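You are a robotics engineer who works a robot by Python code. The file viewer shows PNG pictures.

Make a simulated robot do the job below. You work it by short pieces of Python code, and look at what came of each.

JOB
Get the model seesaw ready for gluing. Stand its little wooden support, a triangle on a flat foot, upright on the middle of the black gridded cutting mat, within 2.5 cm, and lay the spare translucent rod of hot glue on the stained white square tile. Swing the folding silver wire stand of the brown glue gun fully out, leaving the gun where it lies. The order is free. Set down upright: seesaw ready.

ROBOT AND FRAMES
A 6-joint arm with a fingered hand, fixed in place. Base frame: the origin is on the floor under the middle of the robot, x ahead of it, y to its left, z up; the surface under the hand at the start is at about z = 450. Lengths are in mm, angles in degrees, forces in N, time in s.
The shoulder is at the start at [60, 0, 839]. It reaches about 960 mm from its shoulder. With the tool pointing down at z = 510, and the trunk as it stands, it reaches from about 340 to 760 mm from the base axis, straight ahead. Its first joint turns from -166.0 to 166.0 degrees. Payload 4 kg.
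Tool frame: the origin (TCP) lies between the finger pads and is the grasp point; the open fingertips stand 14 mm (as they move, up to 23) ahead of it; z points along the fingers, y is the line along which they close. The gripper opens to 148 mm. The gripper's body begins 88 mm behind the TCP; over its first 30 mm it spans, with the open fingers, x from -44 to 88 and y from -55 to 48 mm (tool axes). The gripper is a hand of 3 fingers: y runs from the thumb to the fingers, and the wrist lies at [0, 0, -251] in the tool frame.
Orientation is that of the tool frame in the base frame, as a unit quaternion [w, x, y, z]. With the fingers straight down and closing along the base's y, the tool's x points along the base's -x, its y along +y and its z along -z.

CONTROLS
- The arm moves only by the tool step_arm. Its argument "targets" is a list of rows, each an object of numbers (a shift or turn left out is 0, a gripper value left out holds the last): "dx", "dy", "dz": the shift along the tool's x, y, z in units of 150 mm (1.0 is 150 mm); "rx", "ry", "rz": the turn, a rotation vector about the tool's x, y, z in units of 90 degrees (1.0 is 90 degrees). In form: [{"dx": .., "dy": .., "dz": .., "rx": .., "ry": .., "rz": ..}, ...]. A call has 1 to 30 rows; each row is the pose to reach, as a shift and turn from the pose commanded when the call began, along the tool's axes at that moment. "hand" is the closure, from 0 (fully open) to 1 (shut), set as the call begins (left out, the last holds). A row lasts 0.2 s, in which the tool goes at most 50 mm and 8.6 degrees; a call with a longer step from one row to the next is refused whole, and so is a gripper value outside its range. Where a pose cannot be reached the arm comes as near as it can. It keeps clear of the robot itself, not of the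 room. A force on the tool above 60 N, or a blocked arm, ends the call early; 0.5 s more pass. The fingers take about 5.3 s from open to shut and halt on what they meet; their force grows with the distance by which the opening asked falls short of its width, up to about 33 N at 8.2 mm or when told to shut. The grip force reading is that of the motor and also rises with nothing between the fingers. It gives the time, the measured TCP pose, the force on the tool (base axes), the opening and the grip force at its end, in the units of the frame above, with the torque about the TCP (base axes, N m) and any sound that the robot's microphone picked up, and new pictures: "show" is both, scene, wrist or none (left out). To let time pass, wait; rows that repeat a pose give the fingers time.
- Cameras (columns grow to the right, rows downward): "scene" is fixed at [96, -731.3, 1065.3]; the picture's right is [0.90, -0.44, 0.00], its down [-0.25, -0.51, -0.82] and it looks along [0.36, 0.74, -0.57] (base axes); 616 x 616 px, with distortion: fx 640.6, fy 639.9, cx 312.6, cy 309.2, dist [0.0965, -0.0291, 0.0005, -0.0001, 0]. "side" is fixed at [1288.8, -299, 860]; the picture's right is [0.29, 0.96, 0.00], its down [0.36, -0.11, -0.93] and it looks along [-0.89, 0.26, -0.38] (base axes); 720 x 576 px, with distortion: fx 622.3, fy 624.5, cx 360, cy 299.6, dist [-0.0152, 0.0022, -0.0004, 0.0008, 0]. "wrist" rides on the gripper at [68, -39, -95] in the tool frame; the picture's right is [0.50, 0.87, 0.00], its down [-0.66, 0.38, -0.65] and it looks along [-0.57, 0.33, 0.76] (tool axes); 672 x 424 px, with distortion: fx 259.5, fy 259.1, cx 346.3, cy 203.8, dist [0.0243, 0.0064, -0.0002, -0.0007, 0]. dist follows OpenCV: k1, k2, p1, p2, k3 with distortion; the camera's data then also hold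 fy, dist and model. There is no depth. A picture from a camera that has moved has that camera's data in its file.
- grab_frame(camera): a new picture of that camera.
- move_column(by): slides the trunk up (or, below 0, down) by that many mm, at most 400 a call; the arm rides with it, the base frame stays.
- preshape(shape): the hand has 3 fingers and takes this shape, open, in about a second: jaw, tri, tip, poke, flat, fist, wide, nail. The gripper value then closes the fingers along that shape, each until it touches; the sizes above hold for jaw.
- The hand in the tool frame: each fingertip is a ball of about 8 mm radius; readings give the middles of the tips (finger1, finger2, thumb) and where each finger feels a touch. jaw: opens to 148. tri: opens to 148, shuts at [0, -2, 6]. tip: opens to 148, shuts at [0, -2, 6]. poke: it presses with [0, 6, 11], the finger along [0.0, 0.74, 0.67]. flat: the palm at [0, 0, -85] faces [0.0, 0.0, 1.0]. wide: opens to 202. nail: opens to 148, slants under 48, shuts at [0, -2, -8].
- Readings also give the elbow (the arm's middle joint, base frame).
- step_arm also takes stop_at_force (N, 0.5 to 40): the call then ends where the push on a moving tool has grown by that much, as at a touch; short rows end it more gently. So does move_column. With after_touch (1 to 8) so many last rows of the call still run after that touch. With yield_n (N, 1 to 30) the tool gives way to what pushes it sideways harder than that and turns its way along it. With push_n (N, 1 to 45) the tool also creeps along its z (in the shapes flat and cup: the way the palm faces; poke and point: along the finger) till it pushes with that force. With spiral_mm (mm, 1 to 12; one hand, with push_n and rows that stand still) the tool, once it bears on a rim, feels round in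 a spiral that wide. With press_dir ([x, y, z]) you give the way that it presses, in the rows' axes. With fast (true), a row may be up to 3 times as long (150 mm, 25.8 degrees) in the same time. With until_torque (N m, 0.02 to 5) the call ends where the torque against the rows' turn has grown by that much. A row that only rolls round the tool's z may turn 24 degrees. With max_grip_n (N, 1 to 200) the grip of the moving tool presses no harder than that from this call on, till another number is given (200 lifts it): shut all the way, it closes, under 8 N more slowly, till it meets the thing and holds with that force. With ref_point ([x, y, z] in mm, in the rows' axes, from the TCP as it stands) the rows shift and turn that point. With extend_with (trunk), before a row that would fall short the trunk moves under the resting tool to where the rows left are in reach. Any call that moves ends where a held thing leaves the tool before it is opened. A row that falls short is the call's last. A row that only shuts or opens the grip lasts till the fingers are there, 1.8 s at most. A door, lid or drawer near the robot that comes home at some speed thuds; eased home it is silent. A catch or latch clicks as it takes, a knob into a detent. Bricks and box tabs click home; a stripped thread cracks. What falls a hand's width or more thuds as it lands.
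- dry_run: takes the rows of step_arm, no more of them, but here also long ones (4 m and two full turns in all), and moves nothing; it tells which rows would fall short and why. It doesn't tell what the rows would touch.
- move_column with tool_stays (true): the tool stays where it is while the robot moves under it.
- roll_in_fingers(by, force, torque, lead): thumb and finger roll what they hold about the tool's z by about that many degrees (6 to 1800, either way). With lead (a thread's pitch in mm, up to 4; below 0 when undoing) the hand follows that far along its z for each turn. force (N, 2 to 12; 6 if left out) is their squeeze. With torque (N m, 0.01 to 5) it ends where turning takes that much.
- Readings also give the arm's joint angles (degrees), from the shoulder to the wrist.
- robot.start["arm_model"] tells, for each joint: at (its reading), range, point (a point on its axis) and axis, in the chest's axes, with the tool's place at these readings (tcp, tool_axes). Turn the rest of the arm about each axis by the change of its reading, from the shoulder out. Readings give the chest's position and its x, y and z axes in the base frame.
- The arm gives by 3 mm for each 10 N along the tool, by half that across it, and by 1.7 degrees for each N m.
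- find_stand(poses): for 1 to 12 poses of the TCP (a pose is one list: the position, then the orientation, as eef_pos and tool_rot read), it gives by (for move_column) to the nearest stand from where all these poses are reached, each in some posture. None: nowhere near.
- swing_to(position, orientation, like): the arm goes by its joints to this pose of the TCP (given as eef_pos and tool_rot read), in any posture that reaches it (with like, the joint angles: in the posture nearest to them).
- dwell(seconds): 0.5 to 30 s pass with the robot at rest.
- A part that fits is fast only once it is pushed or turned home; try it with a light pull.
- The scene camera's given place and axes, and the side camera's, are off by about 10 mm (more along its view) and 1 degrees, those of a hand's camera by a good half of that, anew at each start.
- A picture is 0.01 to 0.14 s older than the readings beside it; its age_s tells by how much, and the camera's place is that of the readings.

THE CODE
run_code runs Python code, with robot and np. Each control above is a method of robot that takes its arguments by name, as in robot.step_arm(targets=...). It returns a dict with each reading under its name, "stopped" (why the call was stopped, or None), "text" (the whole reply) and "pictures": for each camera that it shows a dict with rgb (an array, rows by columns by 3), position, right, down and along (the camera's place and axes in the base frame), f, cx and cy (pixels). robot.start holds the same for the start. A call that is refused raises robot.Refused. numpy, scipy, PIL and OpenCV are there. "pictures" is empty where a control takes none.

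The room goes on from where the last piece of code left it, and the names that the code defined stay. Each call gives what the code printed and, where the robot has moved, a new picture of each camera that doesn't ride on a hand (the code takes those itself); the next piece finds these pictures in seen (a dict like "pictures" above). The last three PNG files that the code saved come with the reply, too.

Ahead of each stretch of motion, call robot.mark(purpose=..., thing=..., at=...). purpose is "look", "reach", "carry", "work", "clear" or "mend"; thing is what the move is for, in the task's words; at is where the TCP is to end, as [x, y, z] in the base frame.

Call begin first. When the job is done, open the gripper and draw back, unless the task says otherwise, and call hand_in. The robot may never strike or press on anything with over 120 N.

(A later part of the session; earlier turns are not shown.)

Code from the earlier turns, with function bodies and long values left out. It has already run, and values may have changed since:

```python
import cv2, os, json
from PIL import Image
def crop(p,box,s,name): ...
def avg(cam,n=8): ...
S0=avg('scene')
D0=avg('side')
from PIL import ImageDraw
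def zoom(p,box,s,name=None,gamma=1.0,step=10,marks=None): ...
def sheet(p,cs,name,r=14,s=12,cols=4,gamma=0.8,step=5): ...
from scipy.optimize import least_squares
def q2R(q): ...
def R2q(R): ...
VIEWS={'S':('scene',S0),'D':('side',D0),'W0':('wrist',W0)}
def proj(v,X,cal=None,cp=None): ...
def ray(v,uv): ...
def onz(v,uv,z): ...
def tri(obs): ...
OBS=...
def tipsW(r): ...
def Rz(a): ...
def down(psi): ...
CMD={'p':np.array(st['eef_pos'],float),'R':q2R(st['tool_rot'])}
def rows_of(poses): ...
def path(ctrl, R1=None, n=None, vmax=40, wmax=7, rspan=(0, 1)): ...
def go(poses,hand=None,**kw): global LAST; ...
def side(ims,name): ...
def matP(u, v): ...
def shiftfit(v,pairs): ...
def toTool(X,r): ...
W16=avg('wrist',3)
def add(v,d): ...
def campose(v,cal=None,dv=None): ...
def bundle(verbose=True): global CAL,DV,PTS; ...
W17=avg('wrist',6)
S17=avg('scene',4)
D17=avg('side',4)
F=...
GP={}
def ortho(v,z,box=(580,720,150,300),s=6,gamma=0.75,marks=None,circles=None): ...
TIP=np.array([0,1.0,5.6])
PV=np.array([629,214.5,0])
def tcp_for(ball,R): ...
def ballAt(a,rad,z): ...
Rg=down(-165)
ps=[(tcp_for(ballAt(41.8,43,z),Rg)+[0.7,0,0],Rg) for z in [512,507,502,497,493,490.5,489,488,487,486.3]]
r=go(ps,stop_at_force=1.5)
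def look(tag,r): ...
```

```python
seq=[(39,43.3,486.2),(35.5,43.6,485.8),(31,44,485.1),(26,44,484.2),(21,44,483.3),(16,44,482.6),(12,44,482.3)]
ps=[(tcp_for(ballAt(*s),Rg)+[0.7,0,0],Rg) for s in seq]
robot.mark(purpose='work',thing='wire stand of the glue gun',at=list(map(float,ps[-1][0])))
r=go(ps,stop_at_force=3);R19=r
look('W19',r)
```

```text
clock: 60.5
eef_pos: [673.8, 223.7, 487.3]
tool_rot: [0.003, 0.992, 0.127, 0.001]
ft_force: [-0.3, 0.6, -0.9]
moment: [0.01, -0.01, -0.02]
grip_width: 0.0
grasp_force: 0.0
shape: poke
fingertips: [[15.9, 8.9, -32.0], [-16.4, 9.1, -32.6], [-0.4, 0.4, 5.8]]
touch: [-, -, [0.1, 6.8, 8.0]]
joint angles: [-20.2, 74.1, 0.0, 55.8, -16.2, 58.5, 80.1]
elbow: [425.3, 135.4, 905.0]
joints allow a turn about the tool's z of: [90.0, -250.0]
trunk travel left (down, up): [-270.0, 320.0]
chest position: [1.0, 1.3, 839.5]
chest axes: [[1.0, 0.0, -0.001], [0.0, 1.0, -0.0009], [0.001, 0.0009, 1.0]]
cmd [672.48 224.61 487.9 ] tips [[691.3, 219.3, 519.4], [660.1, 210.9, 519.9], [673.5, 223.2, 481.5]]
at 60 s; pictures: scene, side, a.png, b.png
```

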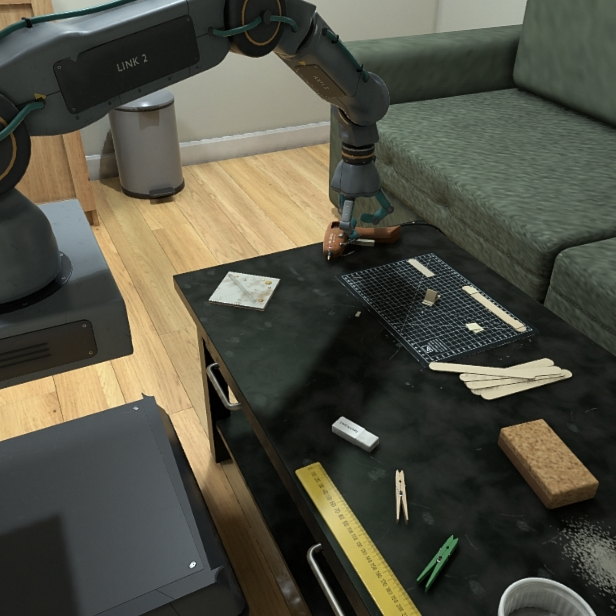

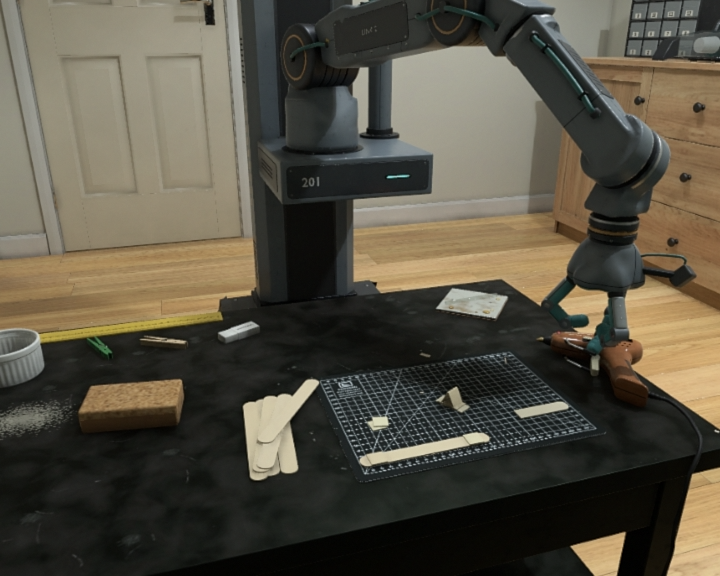

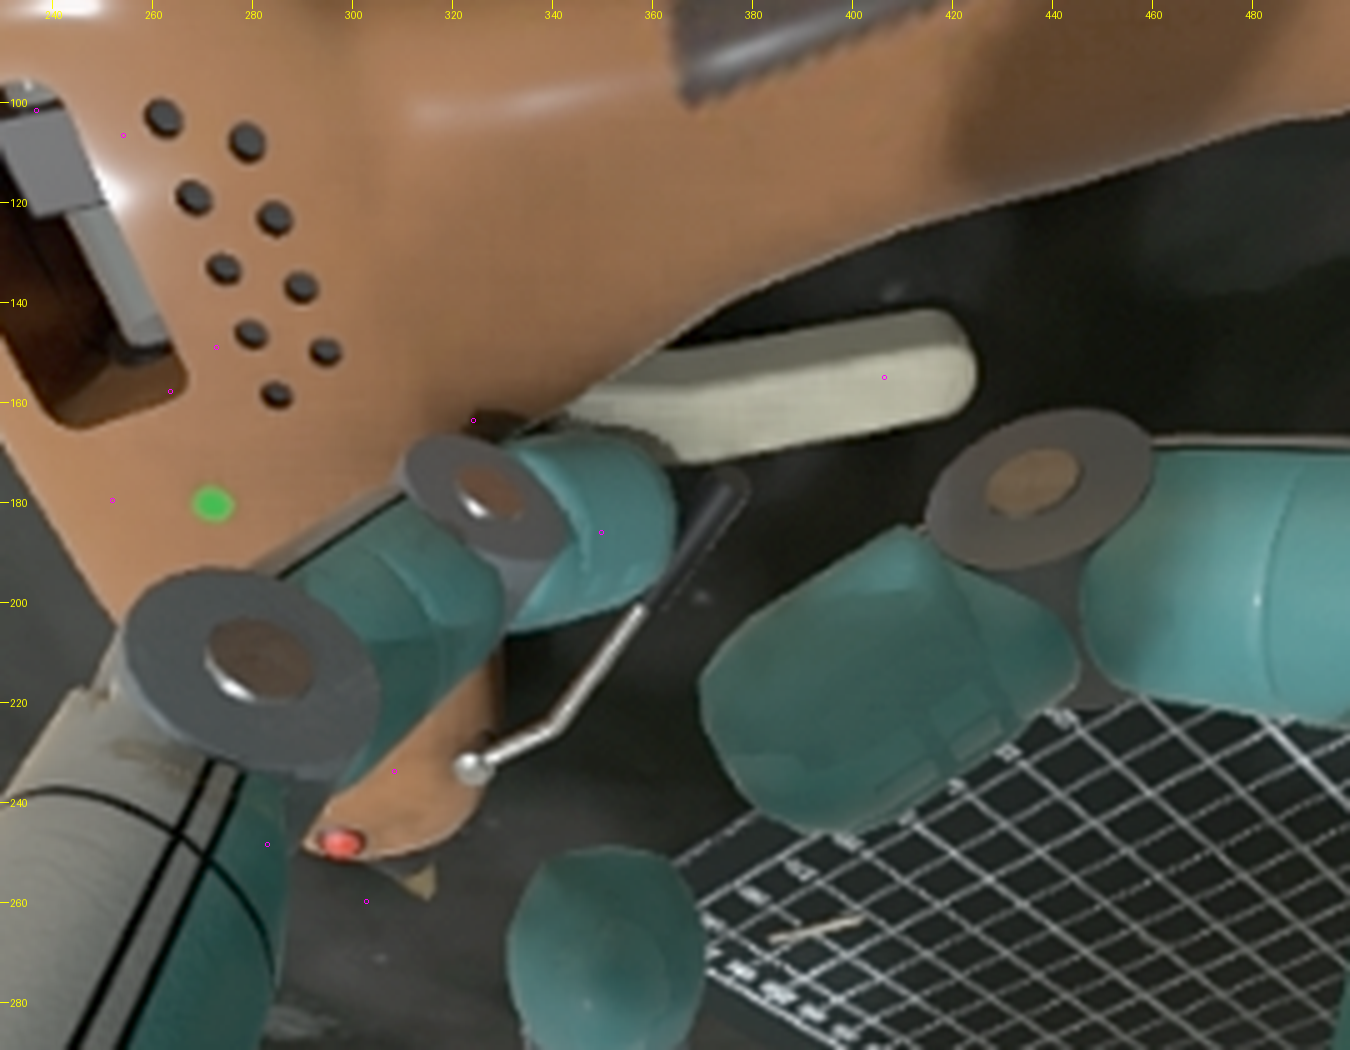

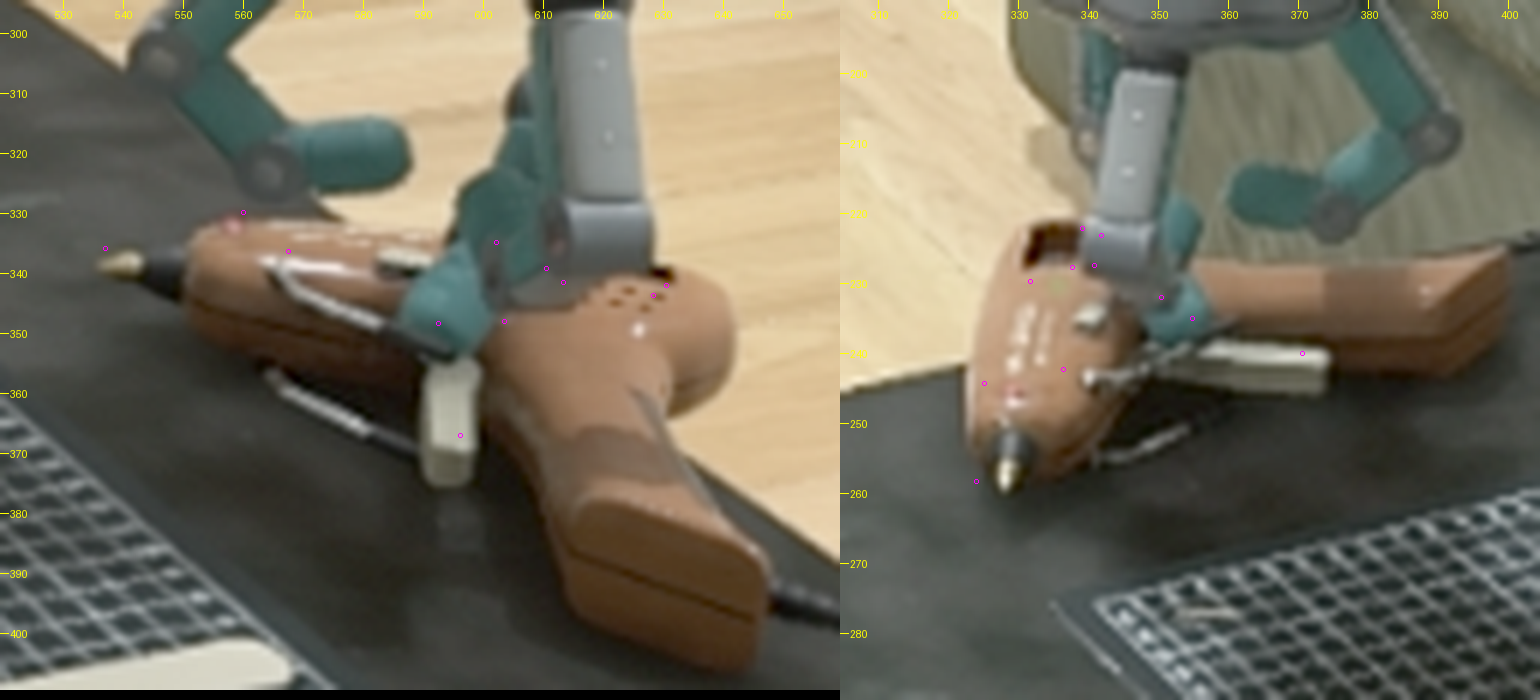

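```python
def gunfit(obs):
    # obs: list of (view,name,uv); planar motion about the first pivot place
    P0=GP['pivot']
    def mv(x,P): return P0+Rz(x[2])@(P-P0)+[x[0],x[1],x[3]]
    s=least_squares(lambda x:np.concatenate([proj(v,mv(x,GP[n]))-uv for v,n,uv in obs]+[[x[3]/1.0]]),np.zeros(4))
    print('gun dx,dy,rot,dz',s.x,'res',np.abs(s.fun).max().round(1),'pivot',mv(s.x,P0))
    return s.x,mv(s.x,P0)
def legang(v,uv,piv,rot):
    t=onz(v,uv,piv[2]);d=t-piv;a=np.degrees(np.arctan2(d[1],d[0]));print('tip',t,'len',np.linalg.norm(d).round(1),'angle',a.round(1),'opened',(30.2+rot-a).round(1));return a
x,pv=gunfit([('W18','v9',(297,109.5)),('W18','v8',(312,113.7)),('W18','v1',(314,160.5)),('W18','v2',(323.5,152.3)),('W18','led',(319,246)),('W18','pivot',(345,232))]);legang('W18',(369,166),pv,x[2])
x,pv=gunfit([('W19','v9',(262.3,103)),('W19','v8',(279,108)),('W19','v1',(284.8,158.4)),('W19','v2',(294.6,149.8)),('W19','led',(297.7,248)),('W19','pivot',(324,233)),('W19','green',(272,180.3))]);legang('W19',(376,176),pv,x[2])
print(robot.grab_frame(camera='wrist')['text'])
```

```text
gun dx,dy,rot,dz [-0.34  0.26  0.04 -0.61] res 0.6 pivot [628.37 214.91 479.24]
tip [673.34 241.13 479.24] len 52.1 angle 30.2 opened -0.0
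gun dx,dy,rot,dz [ 6.02 -7.39 -0.24 -0.66] res 0.8 pivot [634.74 207.26 479.19]
tip [686.12 216.69 479.19] len 52.2 angle 10.4 opened 19.6
taken
at 60 s; pictures: none, as the robot has not moved
```

```python
PV=np.array([634.7,207.3,0])
seq=[(19,42.3),(14.5,43),(10,43.6),(5,44.2),(0,44.6),(-3,44.8)]
ps=[(tcp_for(ballAt(a,rad,481.6),down(-165-0.35*(22-a))),down(-165-0.35*(22-a))) for a,rad in seq]
robot.mark(purpose='work',thing='wire stand of the glue gun',at=list(map(float,ps[-1][0])))
r=go(ps,stop_at_force=3);R20=r
def moved(x):
    P0=GP['pivot'];return {n:P0+Rz(x[2])@(P-P0)+[x[0],x[1],x[3]] for n,P in GP.items()}
GN=moved(x)
def look(tag,r,box=(200,80,470,290)):
    w=avg('wrist',4);VIEWS[tag]=('wrist',w);VIEWS[tag+'S']=('scene',avg('scene',4));VIEWS[tag+'D']=('side',avg('side',4))
    m=[GN[n] for n in ['green','v1','v2','v8','v9','led','nozzle','pivot','trigend']]+[tipsW(r)[2]]
    zoom(w,box,5,'a.png',0.7,20,marks=proj(tag,m))
    side([zoom(VIEWS[tag+'D'][1],(520,295,660,410),6,None,0.6,10,marks=proj('D',m)),zoom(VIEWS[tag+'S'][1],(305,190,405,290),7,None,0.6,10,marks=proj('S',m))],'b.png')
look('W20',r)
```

```text
clock: 62.1
eef_pos: [677.9, 205.0, 485.7]
tool_rot: [0.003, 0.999, 0.053, -0.001]
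ft_force: [0.0, 0.3, -0.7]
moment: [0.04, 0.0, -0.04]
grip_width: 0.0
grasp_force: 0.0
shape: poke
fingertips: [[15.9, 8.9, -32.0], [-16.4, 9.1, -32.6], [-0.4, 0.4, 5.8]]
joint angles: [-18.5, 74.2, 0.0, 55.8, -16.0, 58.6, 86.9]
elbow: [426.9, 124.3, 912.5]
joints allow a turn about the tool's z of: [80.0, -260.0]
trunk travel left (down, up): [-270.0, 320.0]
chest position: [1.0, 1.2, 839.5]
chest axes: [[1.0, 0.0, -0.001], [0.0, 1.0, -0.0009], [0.001, 0.0009, 1.0]]
cmd [679.33 205.95 487.2 ] tips [[694.7, 198.0, 517.7], [662.6, 194.4, 518.4], [677.5, 204.5, 479.9]]
at 62 s; pictures: scene, side, a.png, b.png
```

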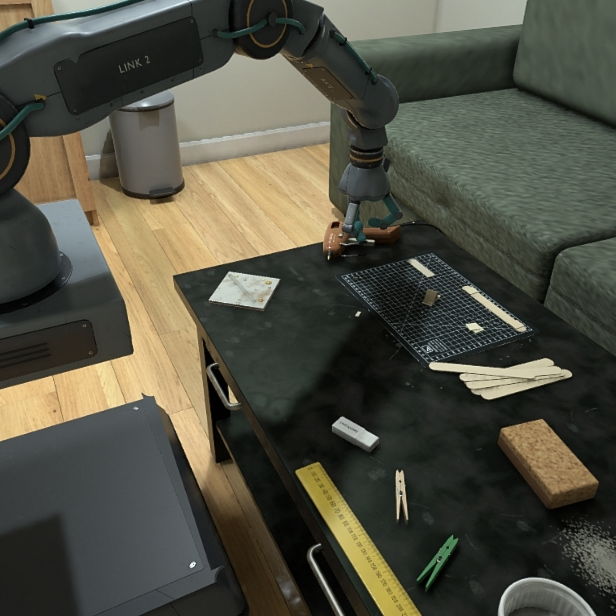

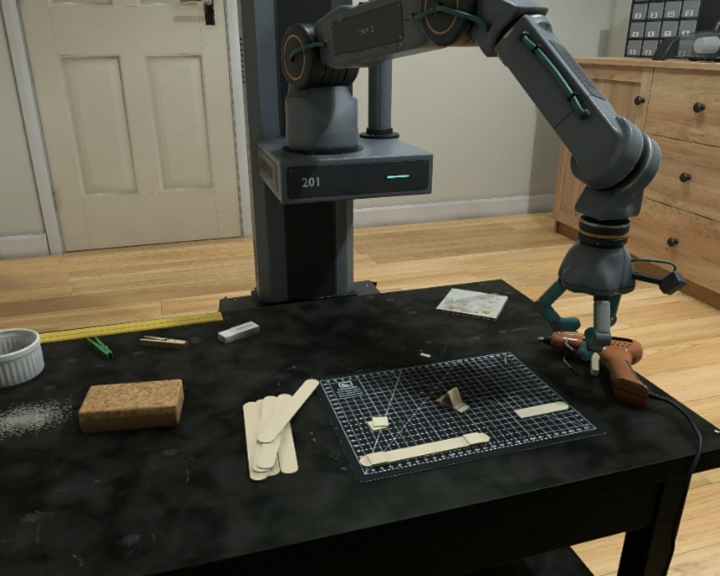

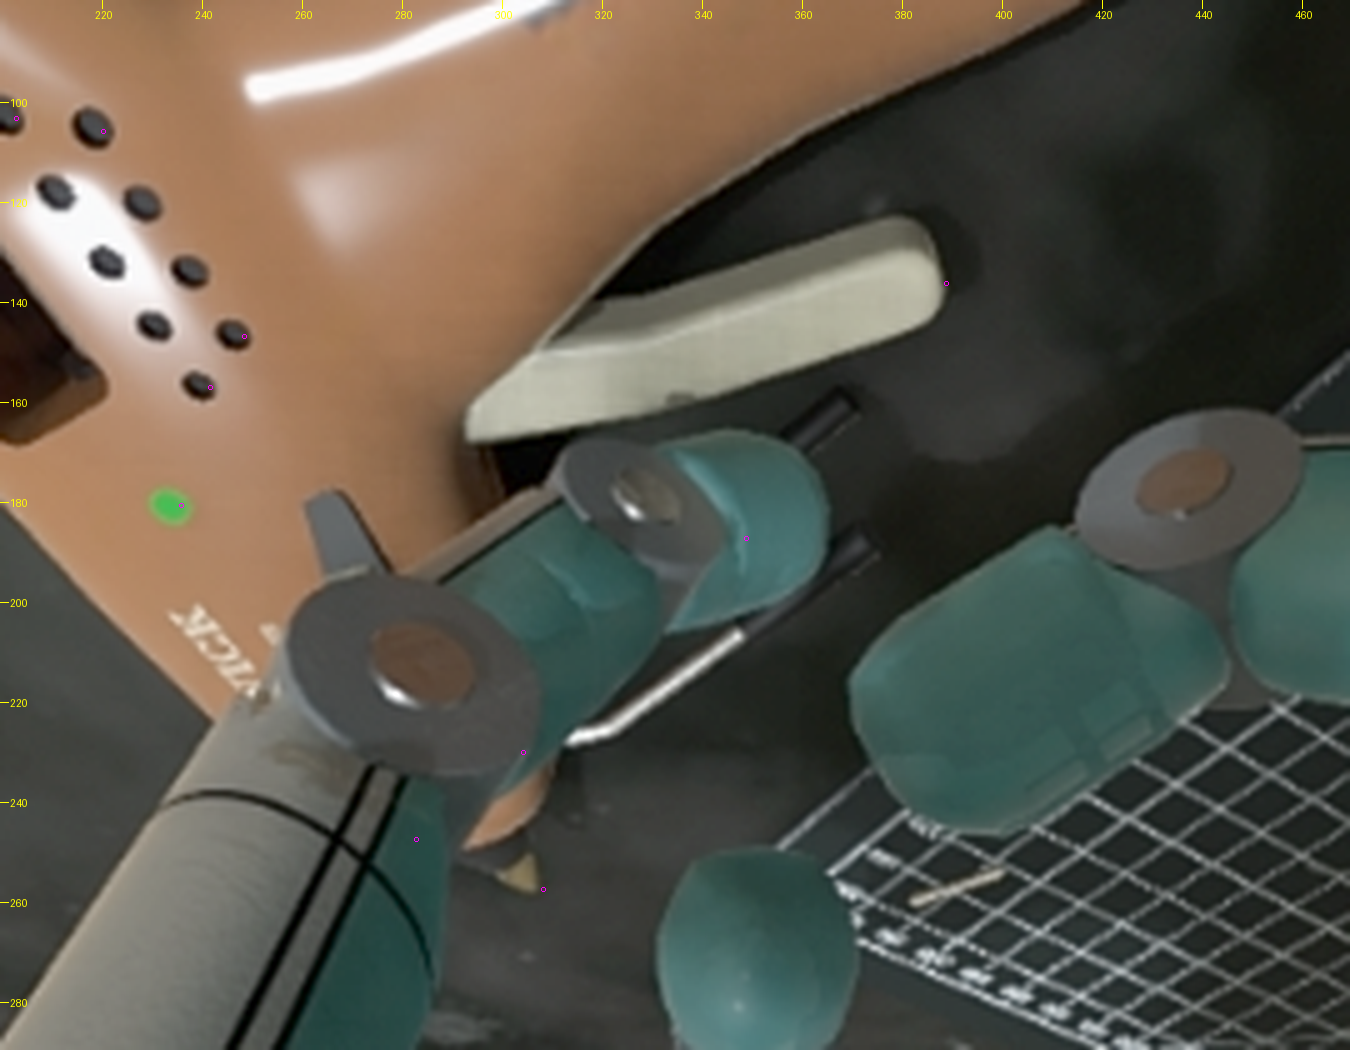

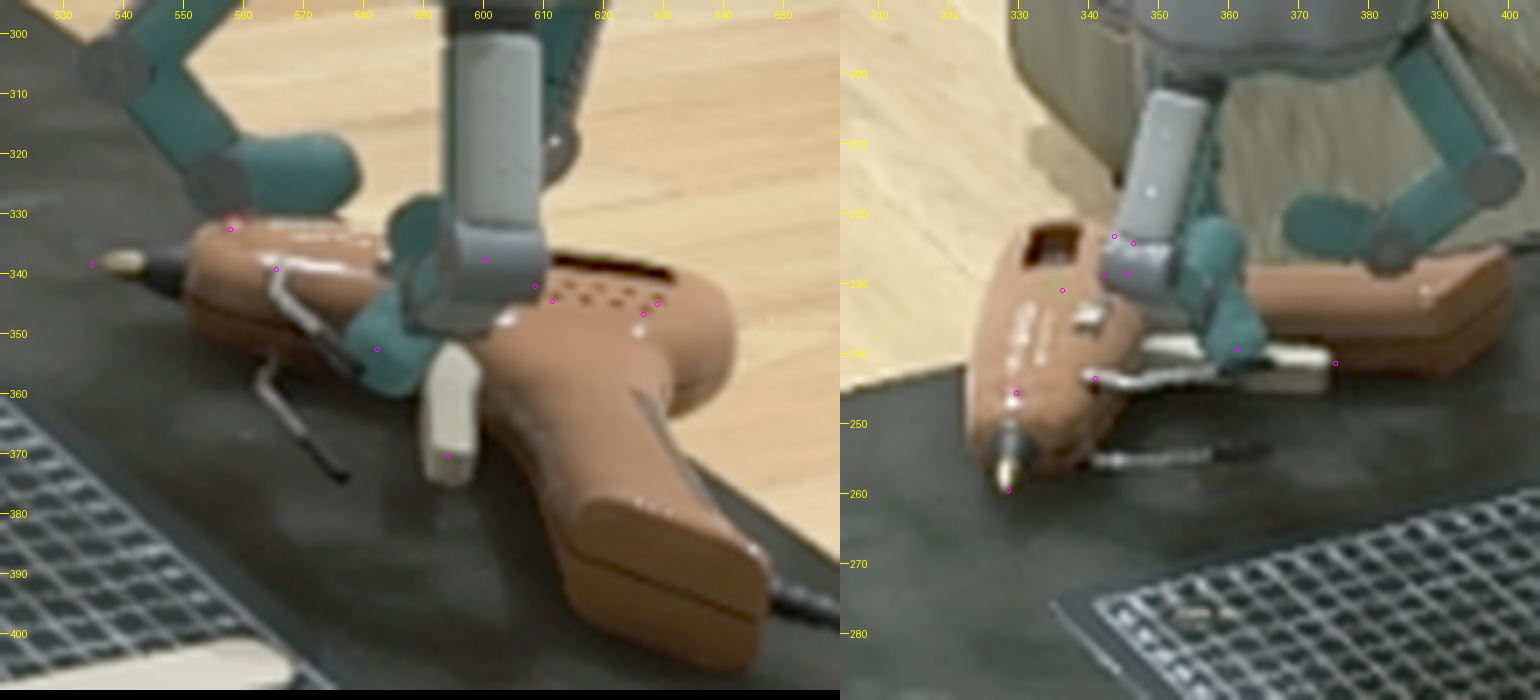

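```python
def shift(a,b,box,pad=8):
    g=lambda im:cv2.GaussianBlur(cv2.cvtColor(im,cv2.COLOR_RGB2GRAY).astype(np.float32),(0,0),0.7)
    A=g(a)[box[1]:box[3],box[0]:box[2]];B=g(b)[box[1]-pad:box[3]+pad,box[0]-pad:box[2]+pad]
    k=8;A=cv2.resize(A,None,fx=k,fy=k,interpolation=cv2.INTER_CUBIC);B=cv2.resize(B,None,fx=k,fy=k,interpolation=cv2.INTER_CUBIC)
    m=cv2.matchTemplate(B,A,cv2.TM_CCOEFF_NORMED);_,mx,_,l=cv2.minMaxLoc(m)
    return np.array([l[0]/k-pad,l[1]/k-pad,mx])
REFD=VIEWS['W20D'][1]['rgb'];REFS=VIEWS['W20S'][1]['rgb']
def gunshift():
    d=avg('side',2)['rgb'];s=avg('scene',2)['rgb']
    o=np.array([shift(REFD,d,(532,332,552,346)),shift(REFD,d,(612,380,650,410)),shift(REFS,s,(322,250,335,263))]);print('shift',o.round(2).tolist());return np.abs(o[:,:2]).max()
print(shift(REFD,VIEWS['W19D'][1]['rgb'],(612,380,650,410)));gunshift()
def arc(angs,z=482.3,rad=45):
    return [(tcp_for(ballAt(a,rad,z),down(-165-0.35*(22-a))),down(-165-0.35*(22-a))) for a in angs]
import io,contextlib
def qgo(ps,**kw):
    with contextlib.redirect_stdout(io.StringIO()): r=go(ps,**kw)
    print([l for l in r['text'].split('\n') if l.split(':')[0] not in ('tool_rot','grip_width','grasp_force','shape','joint angles','elbow','chest position','chest axes') and not l.startswith(('trunk','joints'))]);return r
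robot.mark(purpose='work',thing='wire stand of the glue gun',at=list(map(float,arc([-60])[0][0])))
ANG=-3
for seg in [[-8,-14,-20,-26,-31,-35],[-40,-44],[-49,-53],[-57,-61]]:
    r=qgo(arc(seg),stop_at_force=2);ANG=seg[-1]
    if gunshift()>0.45 or r['stopped']: break
print(ANG);R21=r;look('W21',r)
```

```text
[-0.12  0.    1.  ]
shift [[0.0, 0.0, 1.0], [0.0, 0.0, 1.0], [0.0, 0.0, 1.0]]
['clock: 63.9', 'eef_pos: [671.1, 181.4, 486.5]', 'ft_force: [-0.1, 0.2, 0.3]', 'moment: [-0.01, -0.01, -0.03]', 'fingertips: [[15.9, 8.9, -32.0], [-16.4, 9.1, -32.6], [-0.4, 0.4, 5.8]]', 'touch: [-, -, [-3.4, 6.8, 6.7]]']
shift [[-0.12, 0.0, 1.0], [0.0, 0.12, 0.99], [0.0, 0.0, 1.0]]
['clock: 64.7', 'eef_pos: [665.4, 175.0, 487.9]', 'ft_force: [-0.2, 0.4, -0.1]', 'moment: [0.02, 0.0, 0.0]', 'fingertips: [[15.9, 8.9, -32.0], [-16.4, 9.1, -32.6], [-0.4, 0.4, 5.8]]', 'heard: click']
shift [[0.0, -0.25, 0.99], [0.0, 0.12, 0.99], [0.12, -0.12, 1.0]]
['clock: 65.8', 'eef_pos: [660.6, 171.0, 486.8]', 'ft_force: [0.2, 0.5, 0.1]', 'moment: [0.03, -0.01, -0.04]', 'fingertips: [[15.9, 8.9, -32.0], [-16.4, 9.1, -32.6], [-0.4, 0.4, 5.8]]', 'touch: [-, -, [-4.5, 5.0, 8.5]]']
shift [[-0.5, -0.62, 0.82], [-2.88, 0.0, 0.96], [-1.0, -0.25, 0.99]]
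-53
at 66 s; pictures: scene, side, a.png, b.png
```

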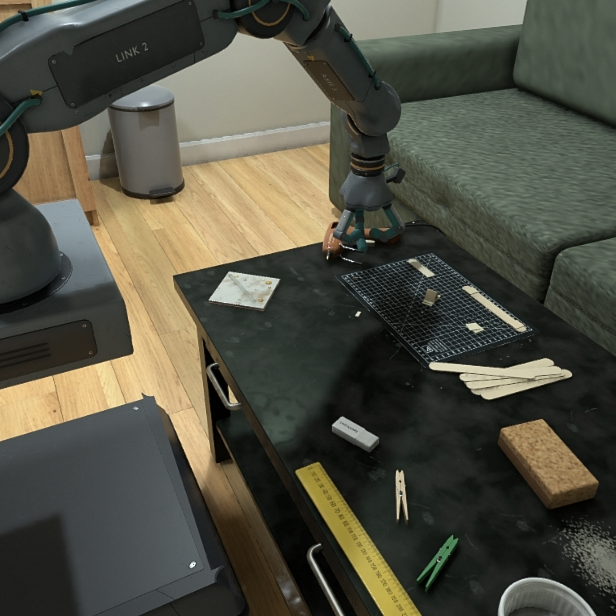

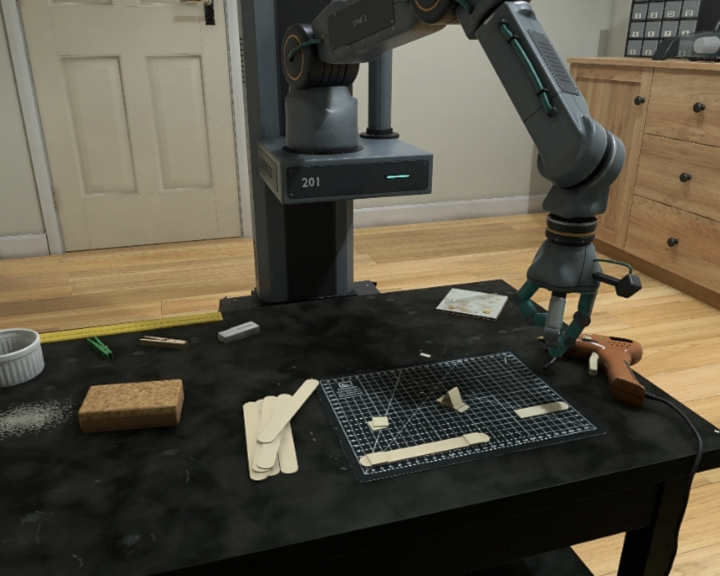

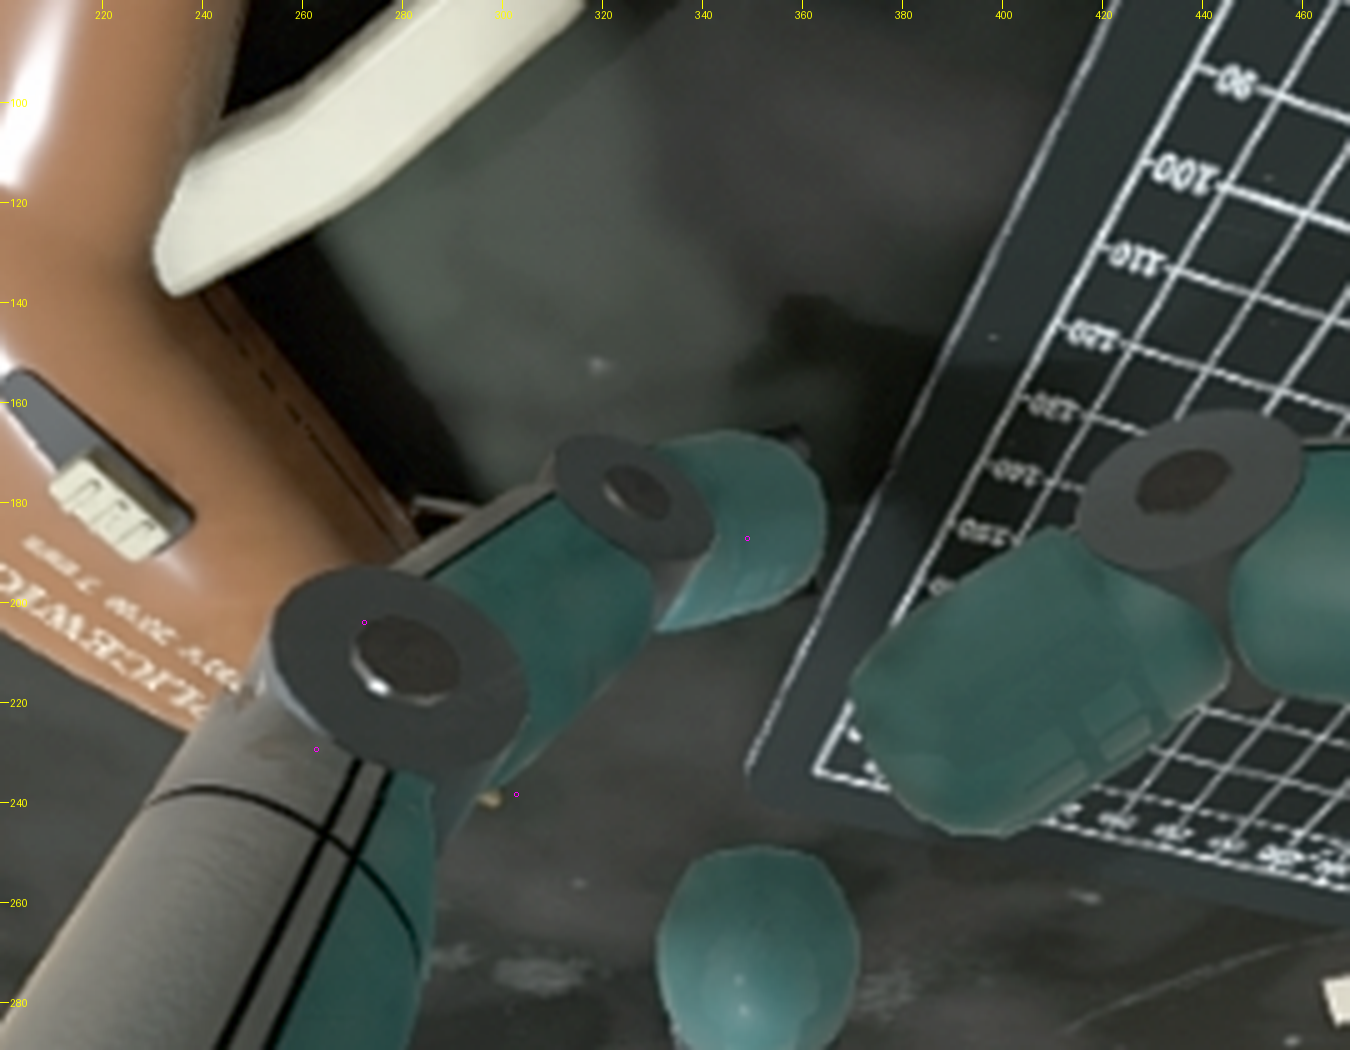

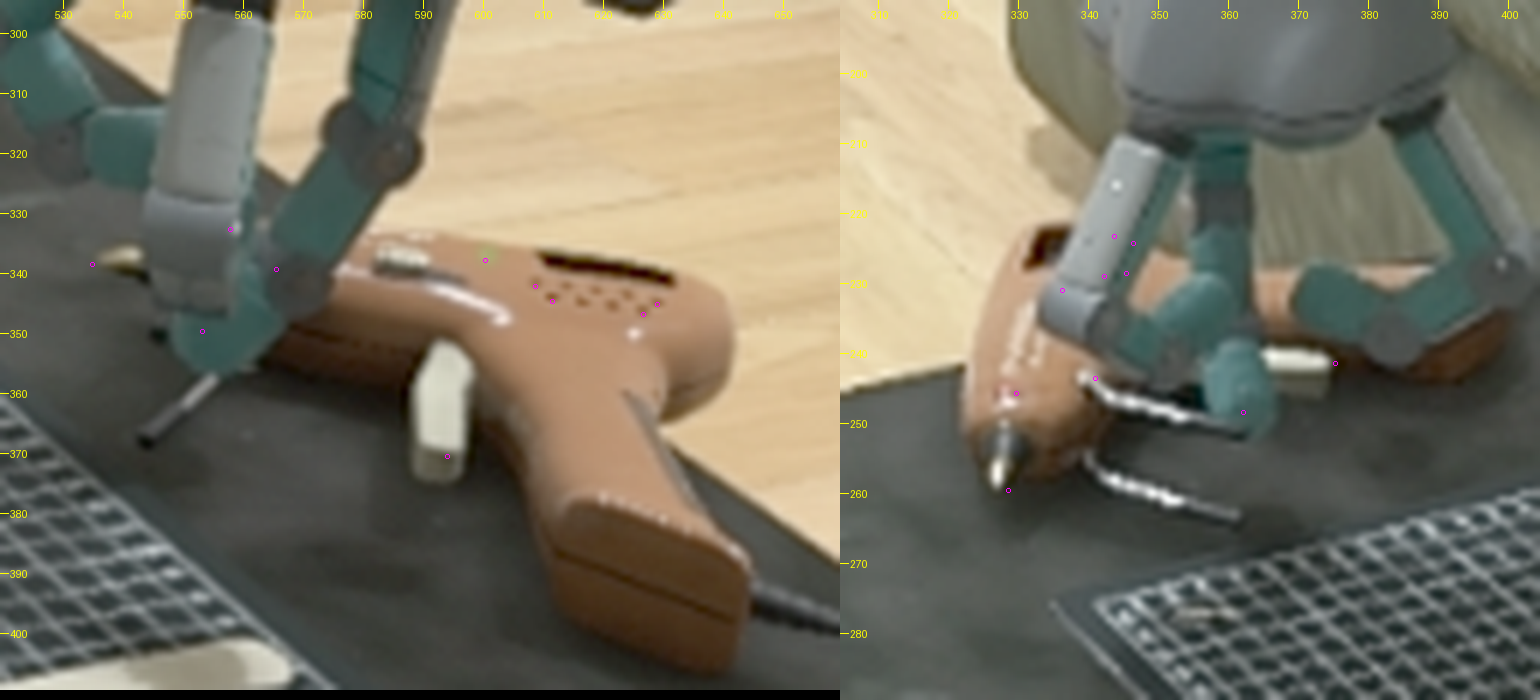

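```python
p=CMD['p'].copy()
end=[p[0]-20,p[1]+5,575]
robot.mark(purpose='clear',thing='wire stand of the glue gun',at=end)
r=go(path([p+[8,5,10],p+[6,4,50],end],None,n=9));R22=r
look('W22',r,(170,0,470,220))
```

```text
clock: 68.3
eef_pos: [641.2, 177.0, 573.4]
tool_rot: [0.001, 0.995, -0.1, 0.001]
ft_force: [-0.4, -0.1, -0.6]
moment: [-0.02, -0.06, 0.02]
grip_width: 0.0
grasp_force: 0.1
shape: poke
fingertips: [[15.9, 8.9, -32.0], [-16.4, 9.1, -32.6], [-0.4, 0.4, 5.8]]
joint angles: [-17.0, 58.5, 0.0, 74.8, -14.6, 54.4, 104.2]
elbow: [400.1, 101.9, 1012.1]
joints allow a turn about the tool's z of: [60.0, -270.0]
trunk travel left (down, up): [-270.0, 320.0]
chest position: [0.9, 1.2, 839.5]
chest axes: [[1.0, 0.0, -0.0009], [0.0, 1.0, -0.0008], [0.0009, 0.0008, 1.0]]
cmd [641.98 177.34 575.  ] tips [[655.0, 165.2, 605.5], [623.3, 171.4, 606.0], [640.7, 176.7, 567.6]]
at 68 s; pictures: scene, side, a.png, b.png
```

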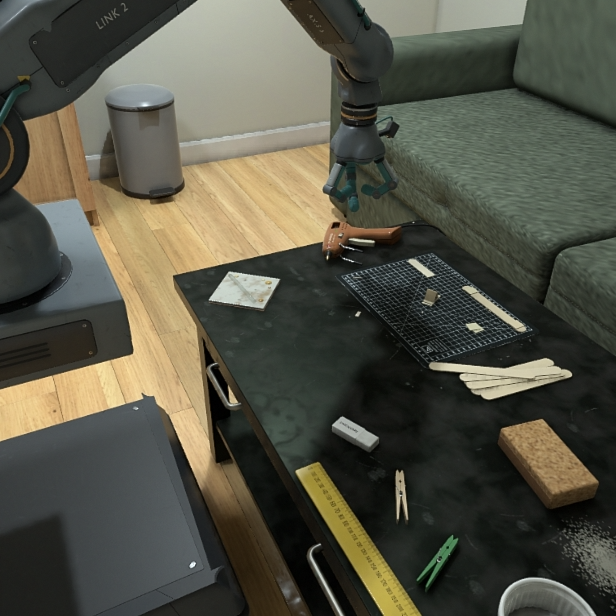

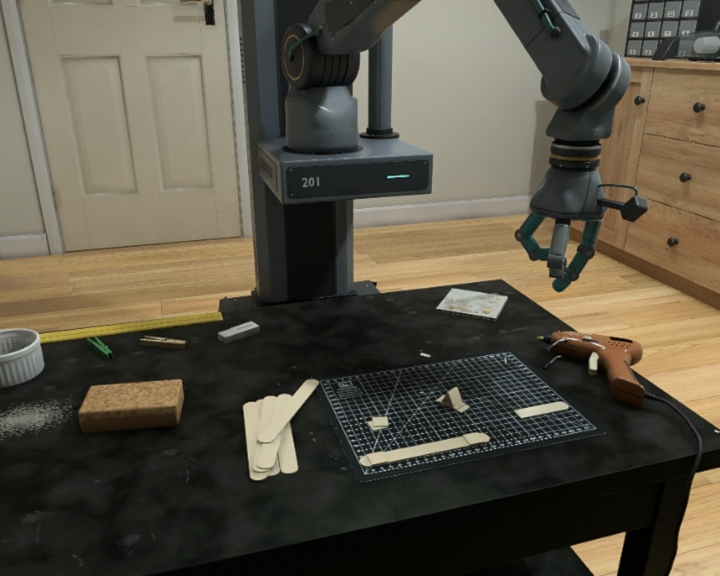

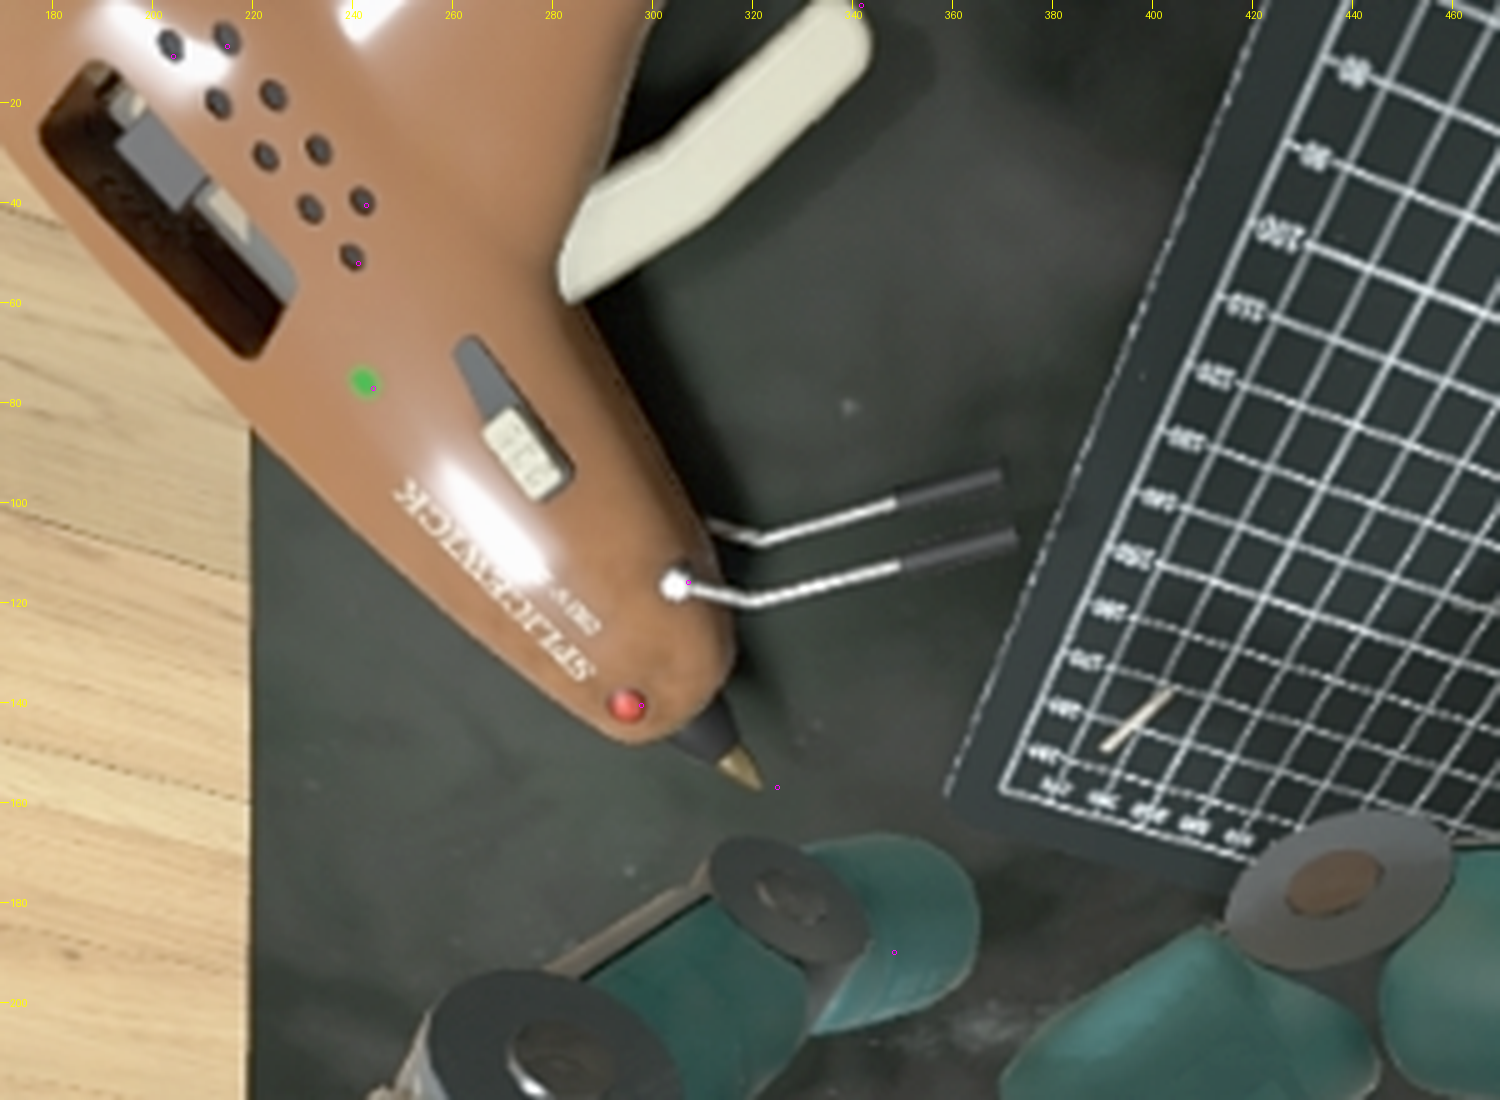

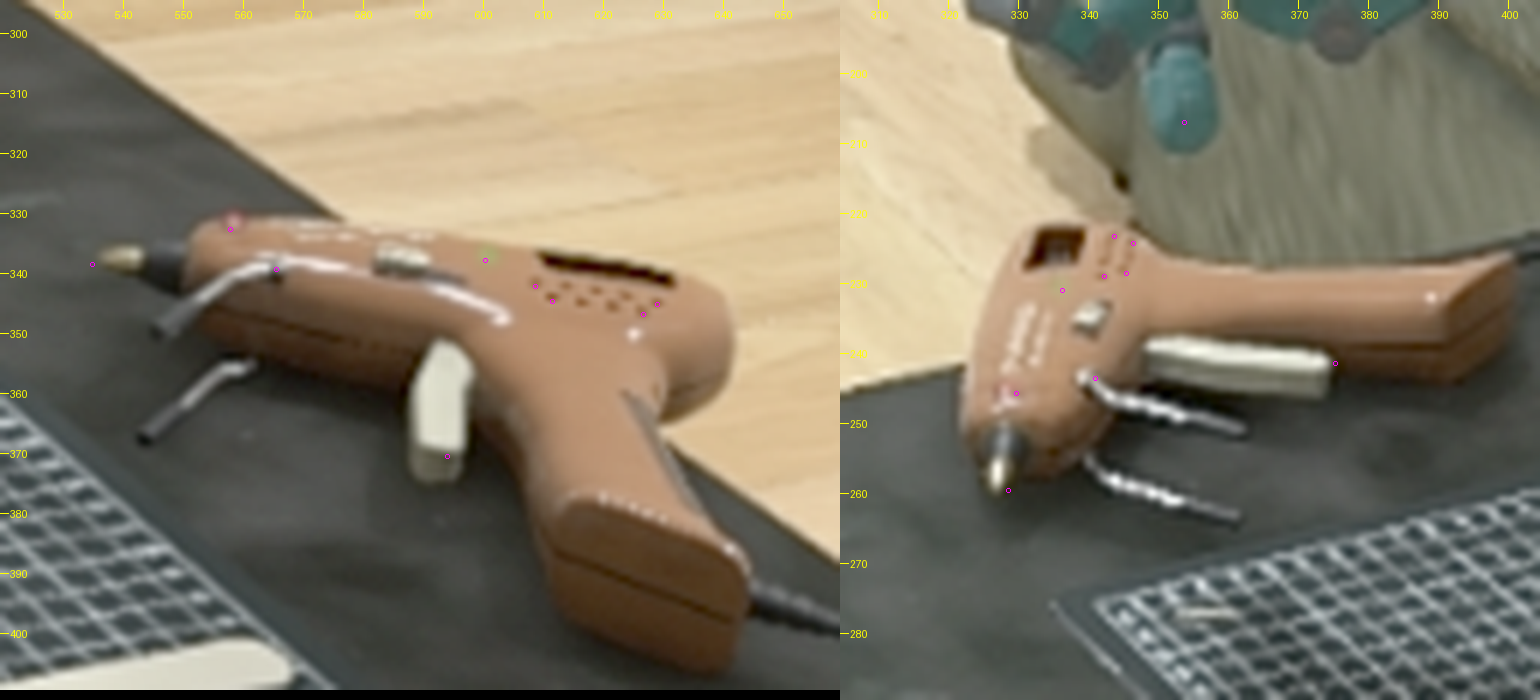

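```python
x,pv=gunfit([('W22','v9',(203.6,8.5)),('W22','v8',(214.7,7.3)),('W22','v1',(240,51)),('W22','v2',(242,39.8)),('W22','led',(294.8,140.7)),('W22','pivot',(304.7,116.4)),('W22','green',(242.3,76)),('W22','nozzle',(321.7,157.3))]);legang('W22',(372,107),pv,x[2])
print(tri({'W22':(372,107),'D':(546,350),'S':(362.3,251)}),tri({'W22':(369,94.7),'D':(543.5,367.7),'S':(361.3,263.3)}))
print('toe',tri({'D':(611,385.5),'S':(390,239.5)}),'heel',tri({'D':(642,397),'S':(400.5,232)}))
SF=VIEWS['W22S'][1];DF=VIEWS['W22D'][1]
side([zoom(SF,(410,278,452,318),16,None,0.7,5,marks=[proj('S',matP(140,100)),proj('S',matP(140,100)+[0,0,21])]),zoom(DF,(432,378,474,418),16,None,0.7,5,marks=[proj('D',matP(140,100)),proj('D',matP(140,100)+[0,0,21])])],'a.png')
side([zoom(SF,(200,260,290,320),8,None,1.5,10),zoom(DF,(428,275,518,335),8,None,1.5,10)],'b.png')
dif=lambda a,b:Image.fromarray(np.clip(3*np.abs(a['rgb'].astype(int)-b['rgb']),0,255).astype(np.uint8))
side([dif(SF,S0),dif(DF,D0)],'c.png')
```

```text
gun dx,dy,rot,dz [ 5.05 -5.85 -1.86 -0.54] res 0.5 pivot [633.77 208.79 479.32]
tip [656.49 162.26 479.32] len 51.8 angle -64.0 opened 92.3
(array([656.61, 162.39, 480.12]), array([-0.02,  0.2 ,  0.29,  0.06,  0.31,  0.19])) (array([656.39, 162.63, 452.91]), array([0.06, 0.34, 0.61, 0.04, 0.37, 0.4 ]))
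toe (array([742.53, 202.69, 466.2 ]), array([-0.07,  0.12, -0.07, -0.21])) heel (array([777.88, 220.13, 466.92]), array([-0.09,  0.15, -0.09, -0.28]))
at 68 s; pictures: a.png, b.png, c.png
```

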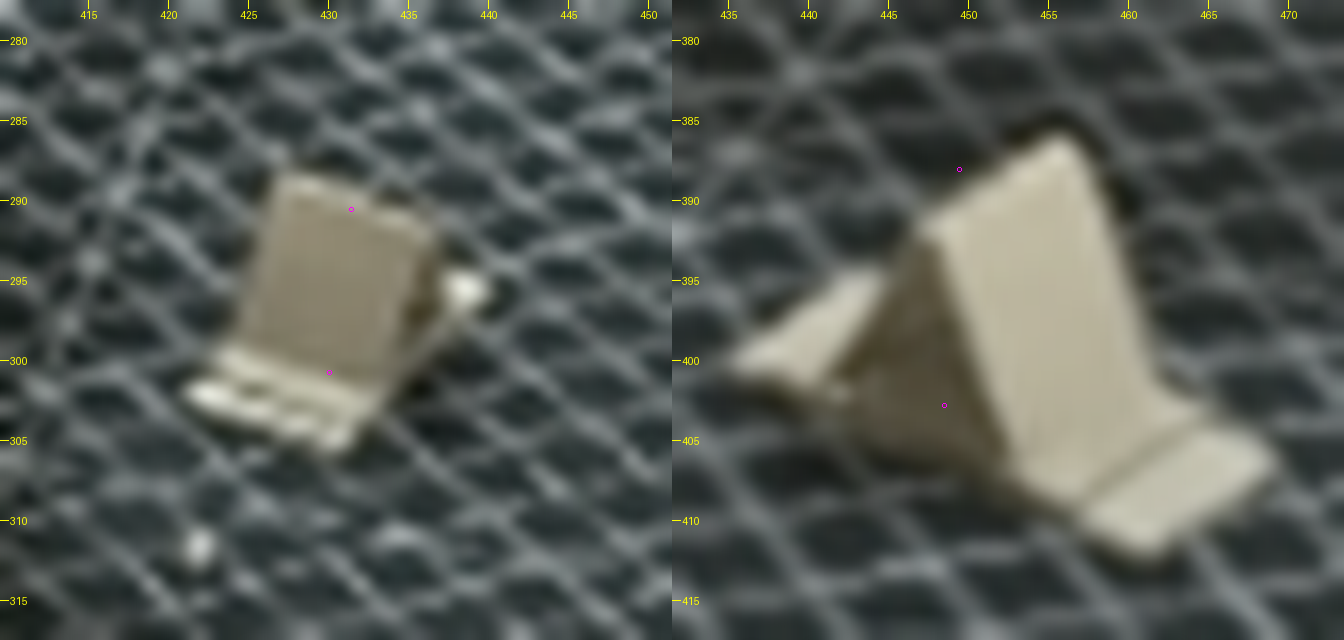

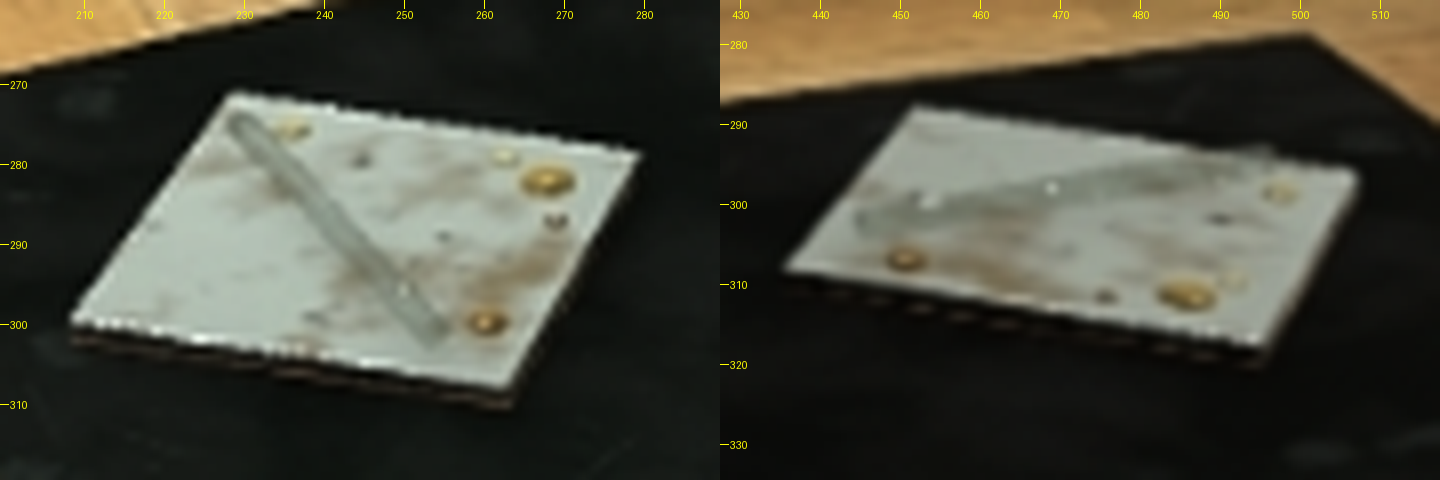

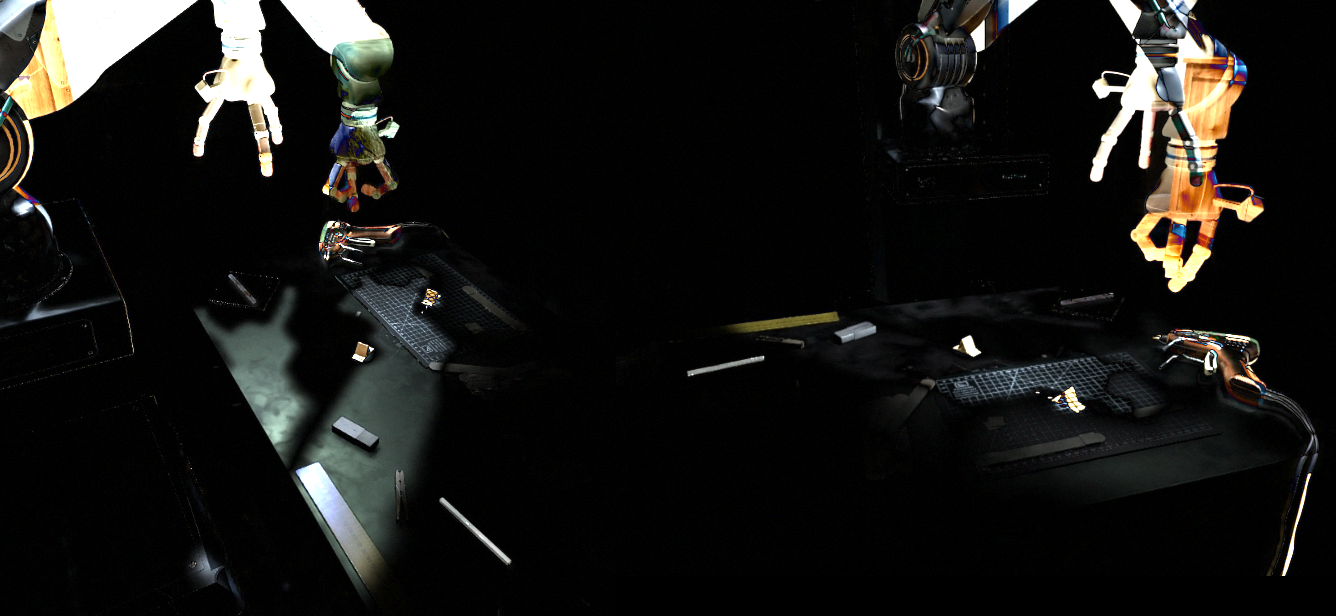

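```python
robot.mark(purpose='clear',thing='wire stand of the glue gun',at=[560,170,660])
r=robot.preshape(shape='jaw')
r=qgo(path([[620,175,625],[560,170,660]],None,n=7))
print(tri({'S':(431.7,290.3),'D':(452,388.7)})[0]-matP(140,100))
REFD=DF['rgb'];REFS=SF['rgb'];gunshift()
side([zoom(avg('side',3),(420,270,670,420),4,None,0.7,20)],'a.png')
```

```text
['clock: 71.1', 'eef_pos: [559.0, 169.7, 659.4]', 'ft_force: [-0.2, 0.6, 0.1]', 'moment: [0.04, 0.01, -0.01]', 'fingertips: [[71.4, 40.9, 6.5], [-70.6, 40.7, 6.1], [0.2, -82.3, 6.0]]']
[ 1.82  2.36 20.45]
shift [[0.0, 0.0, 1.0], [0.0, 0.0, 1.0], [0.0, 0.0, 1.0]]
at 71 s; pictures: scene, side, a.png
```

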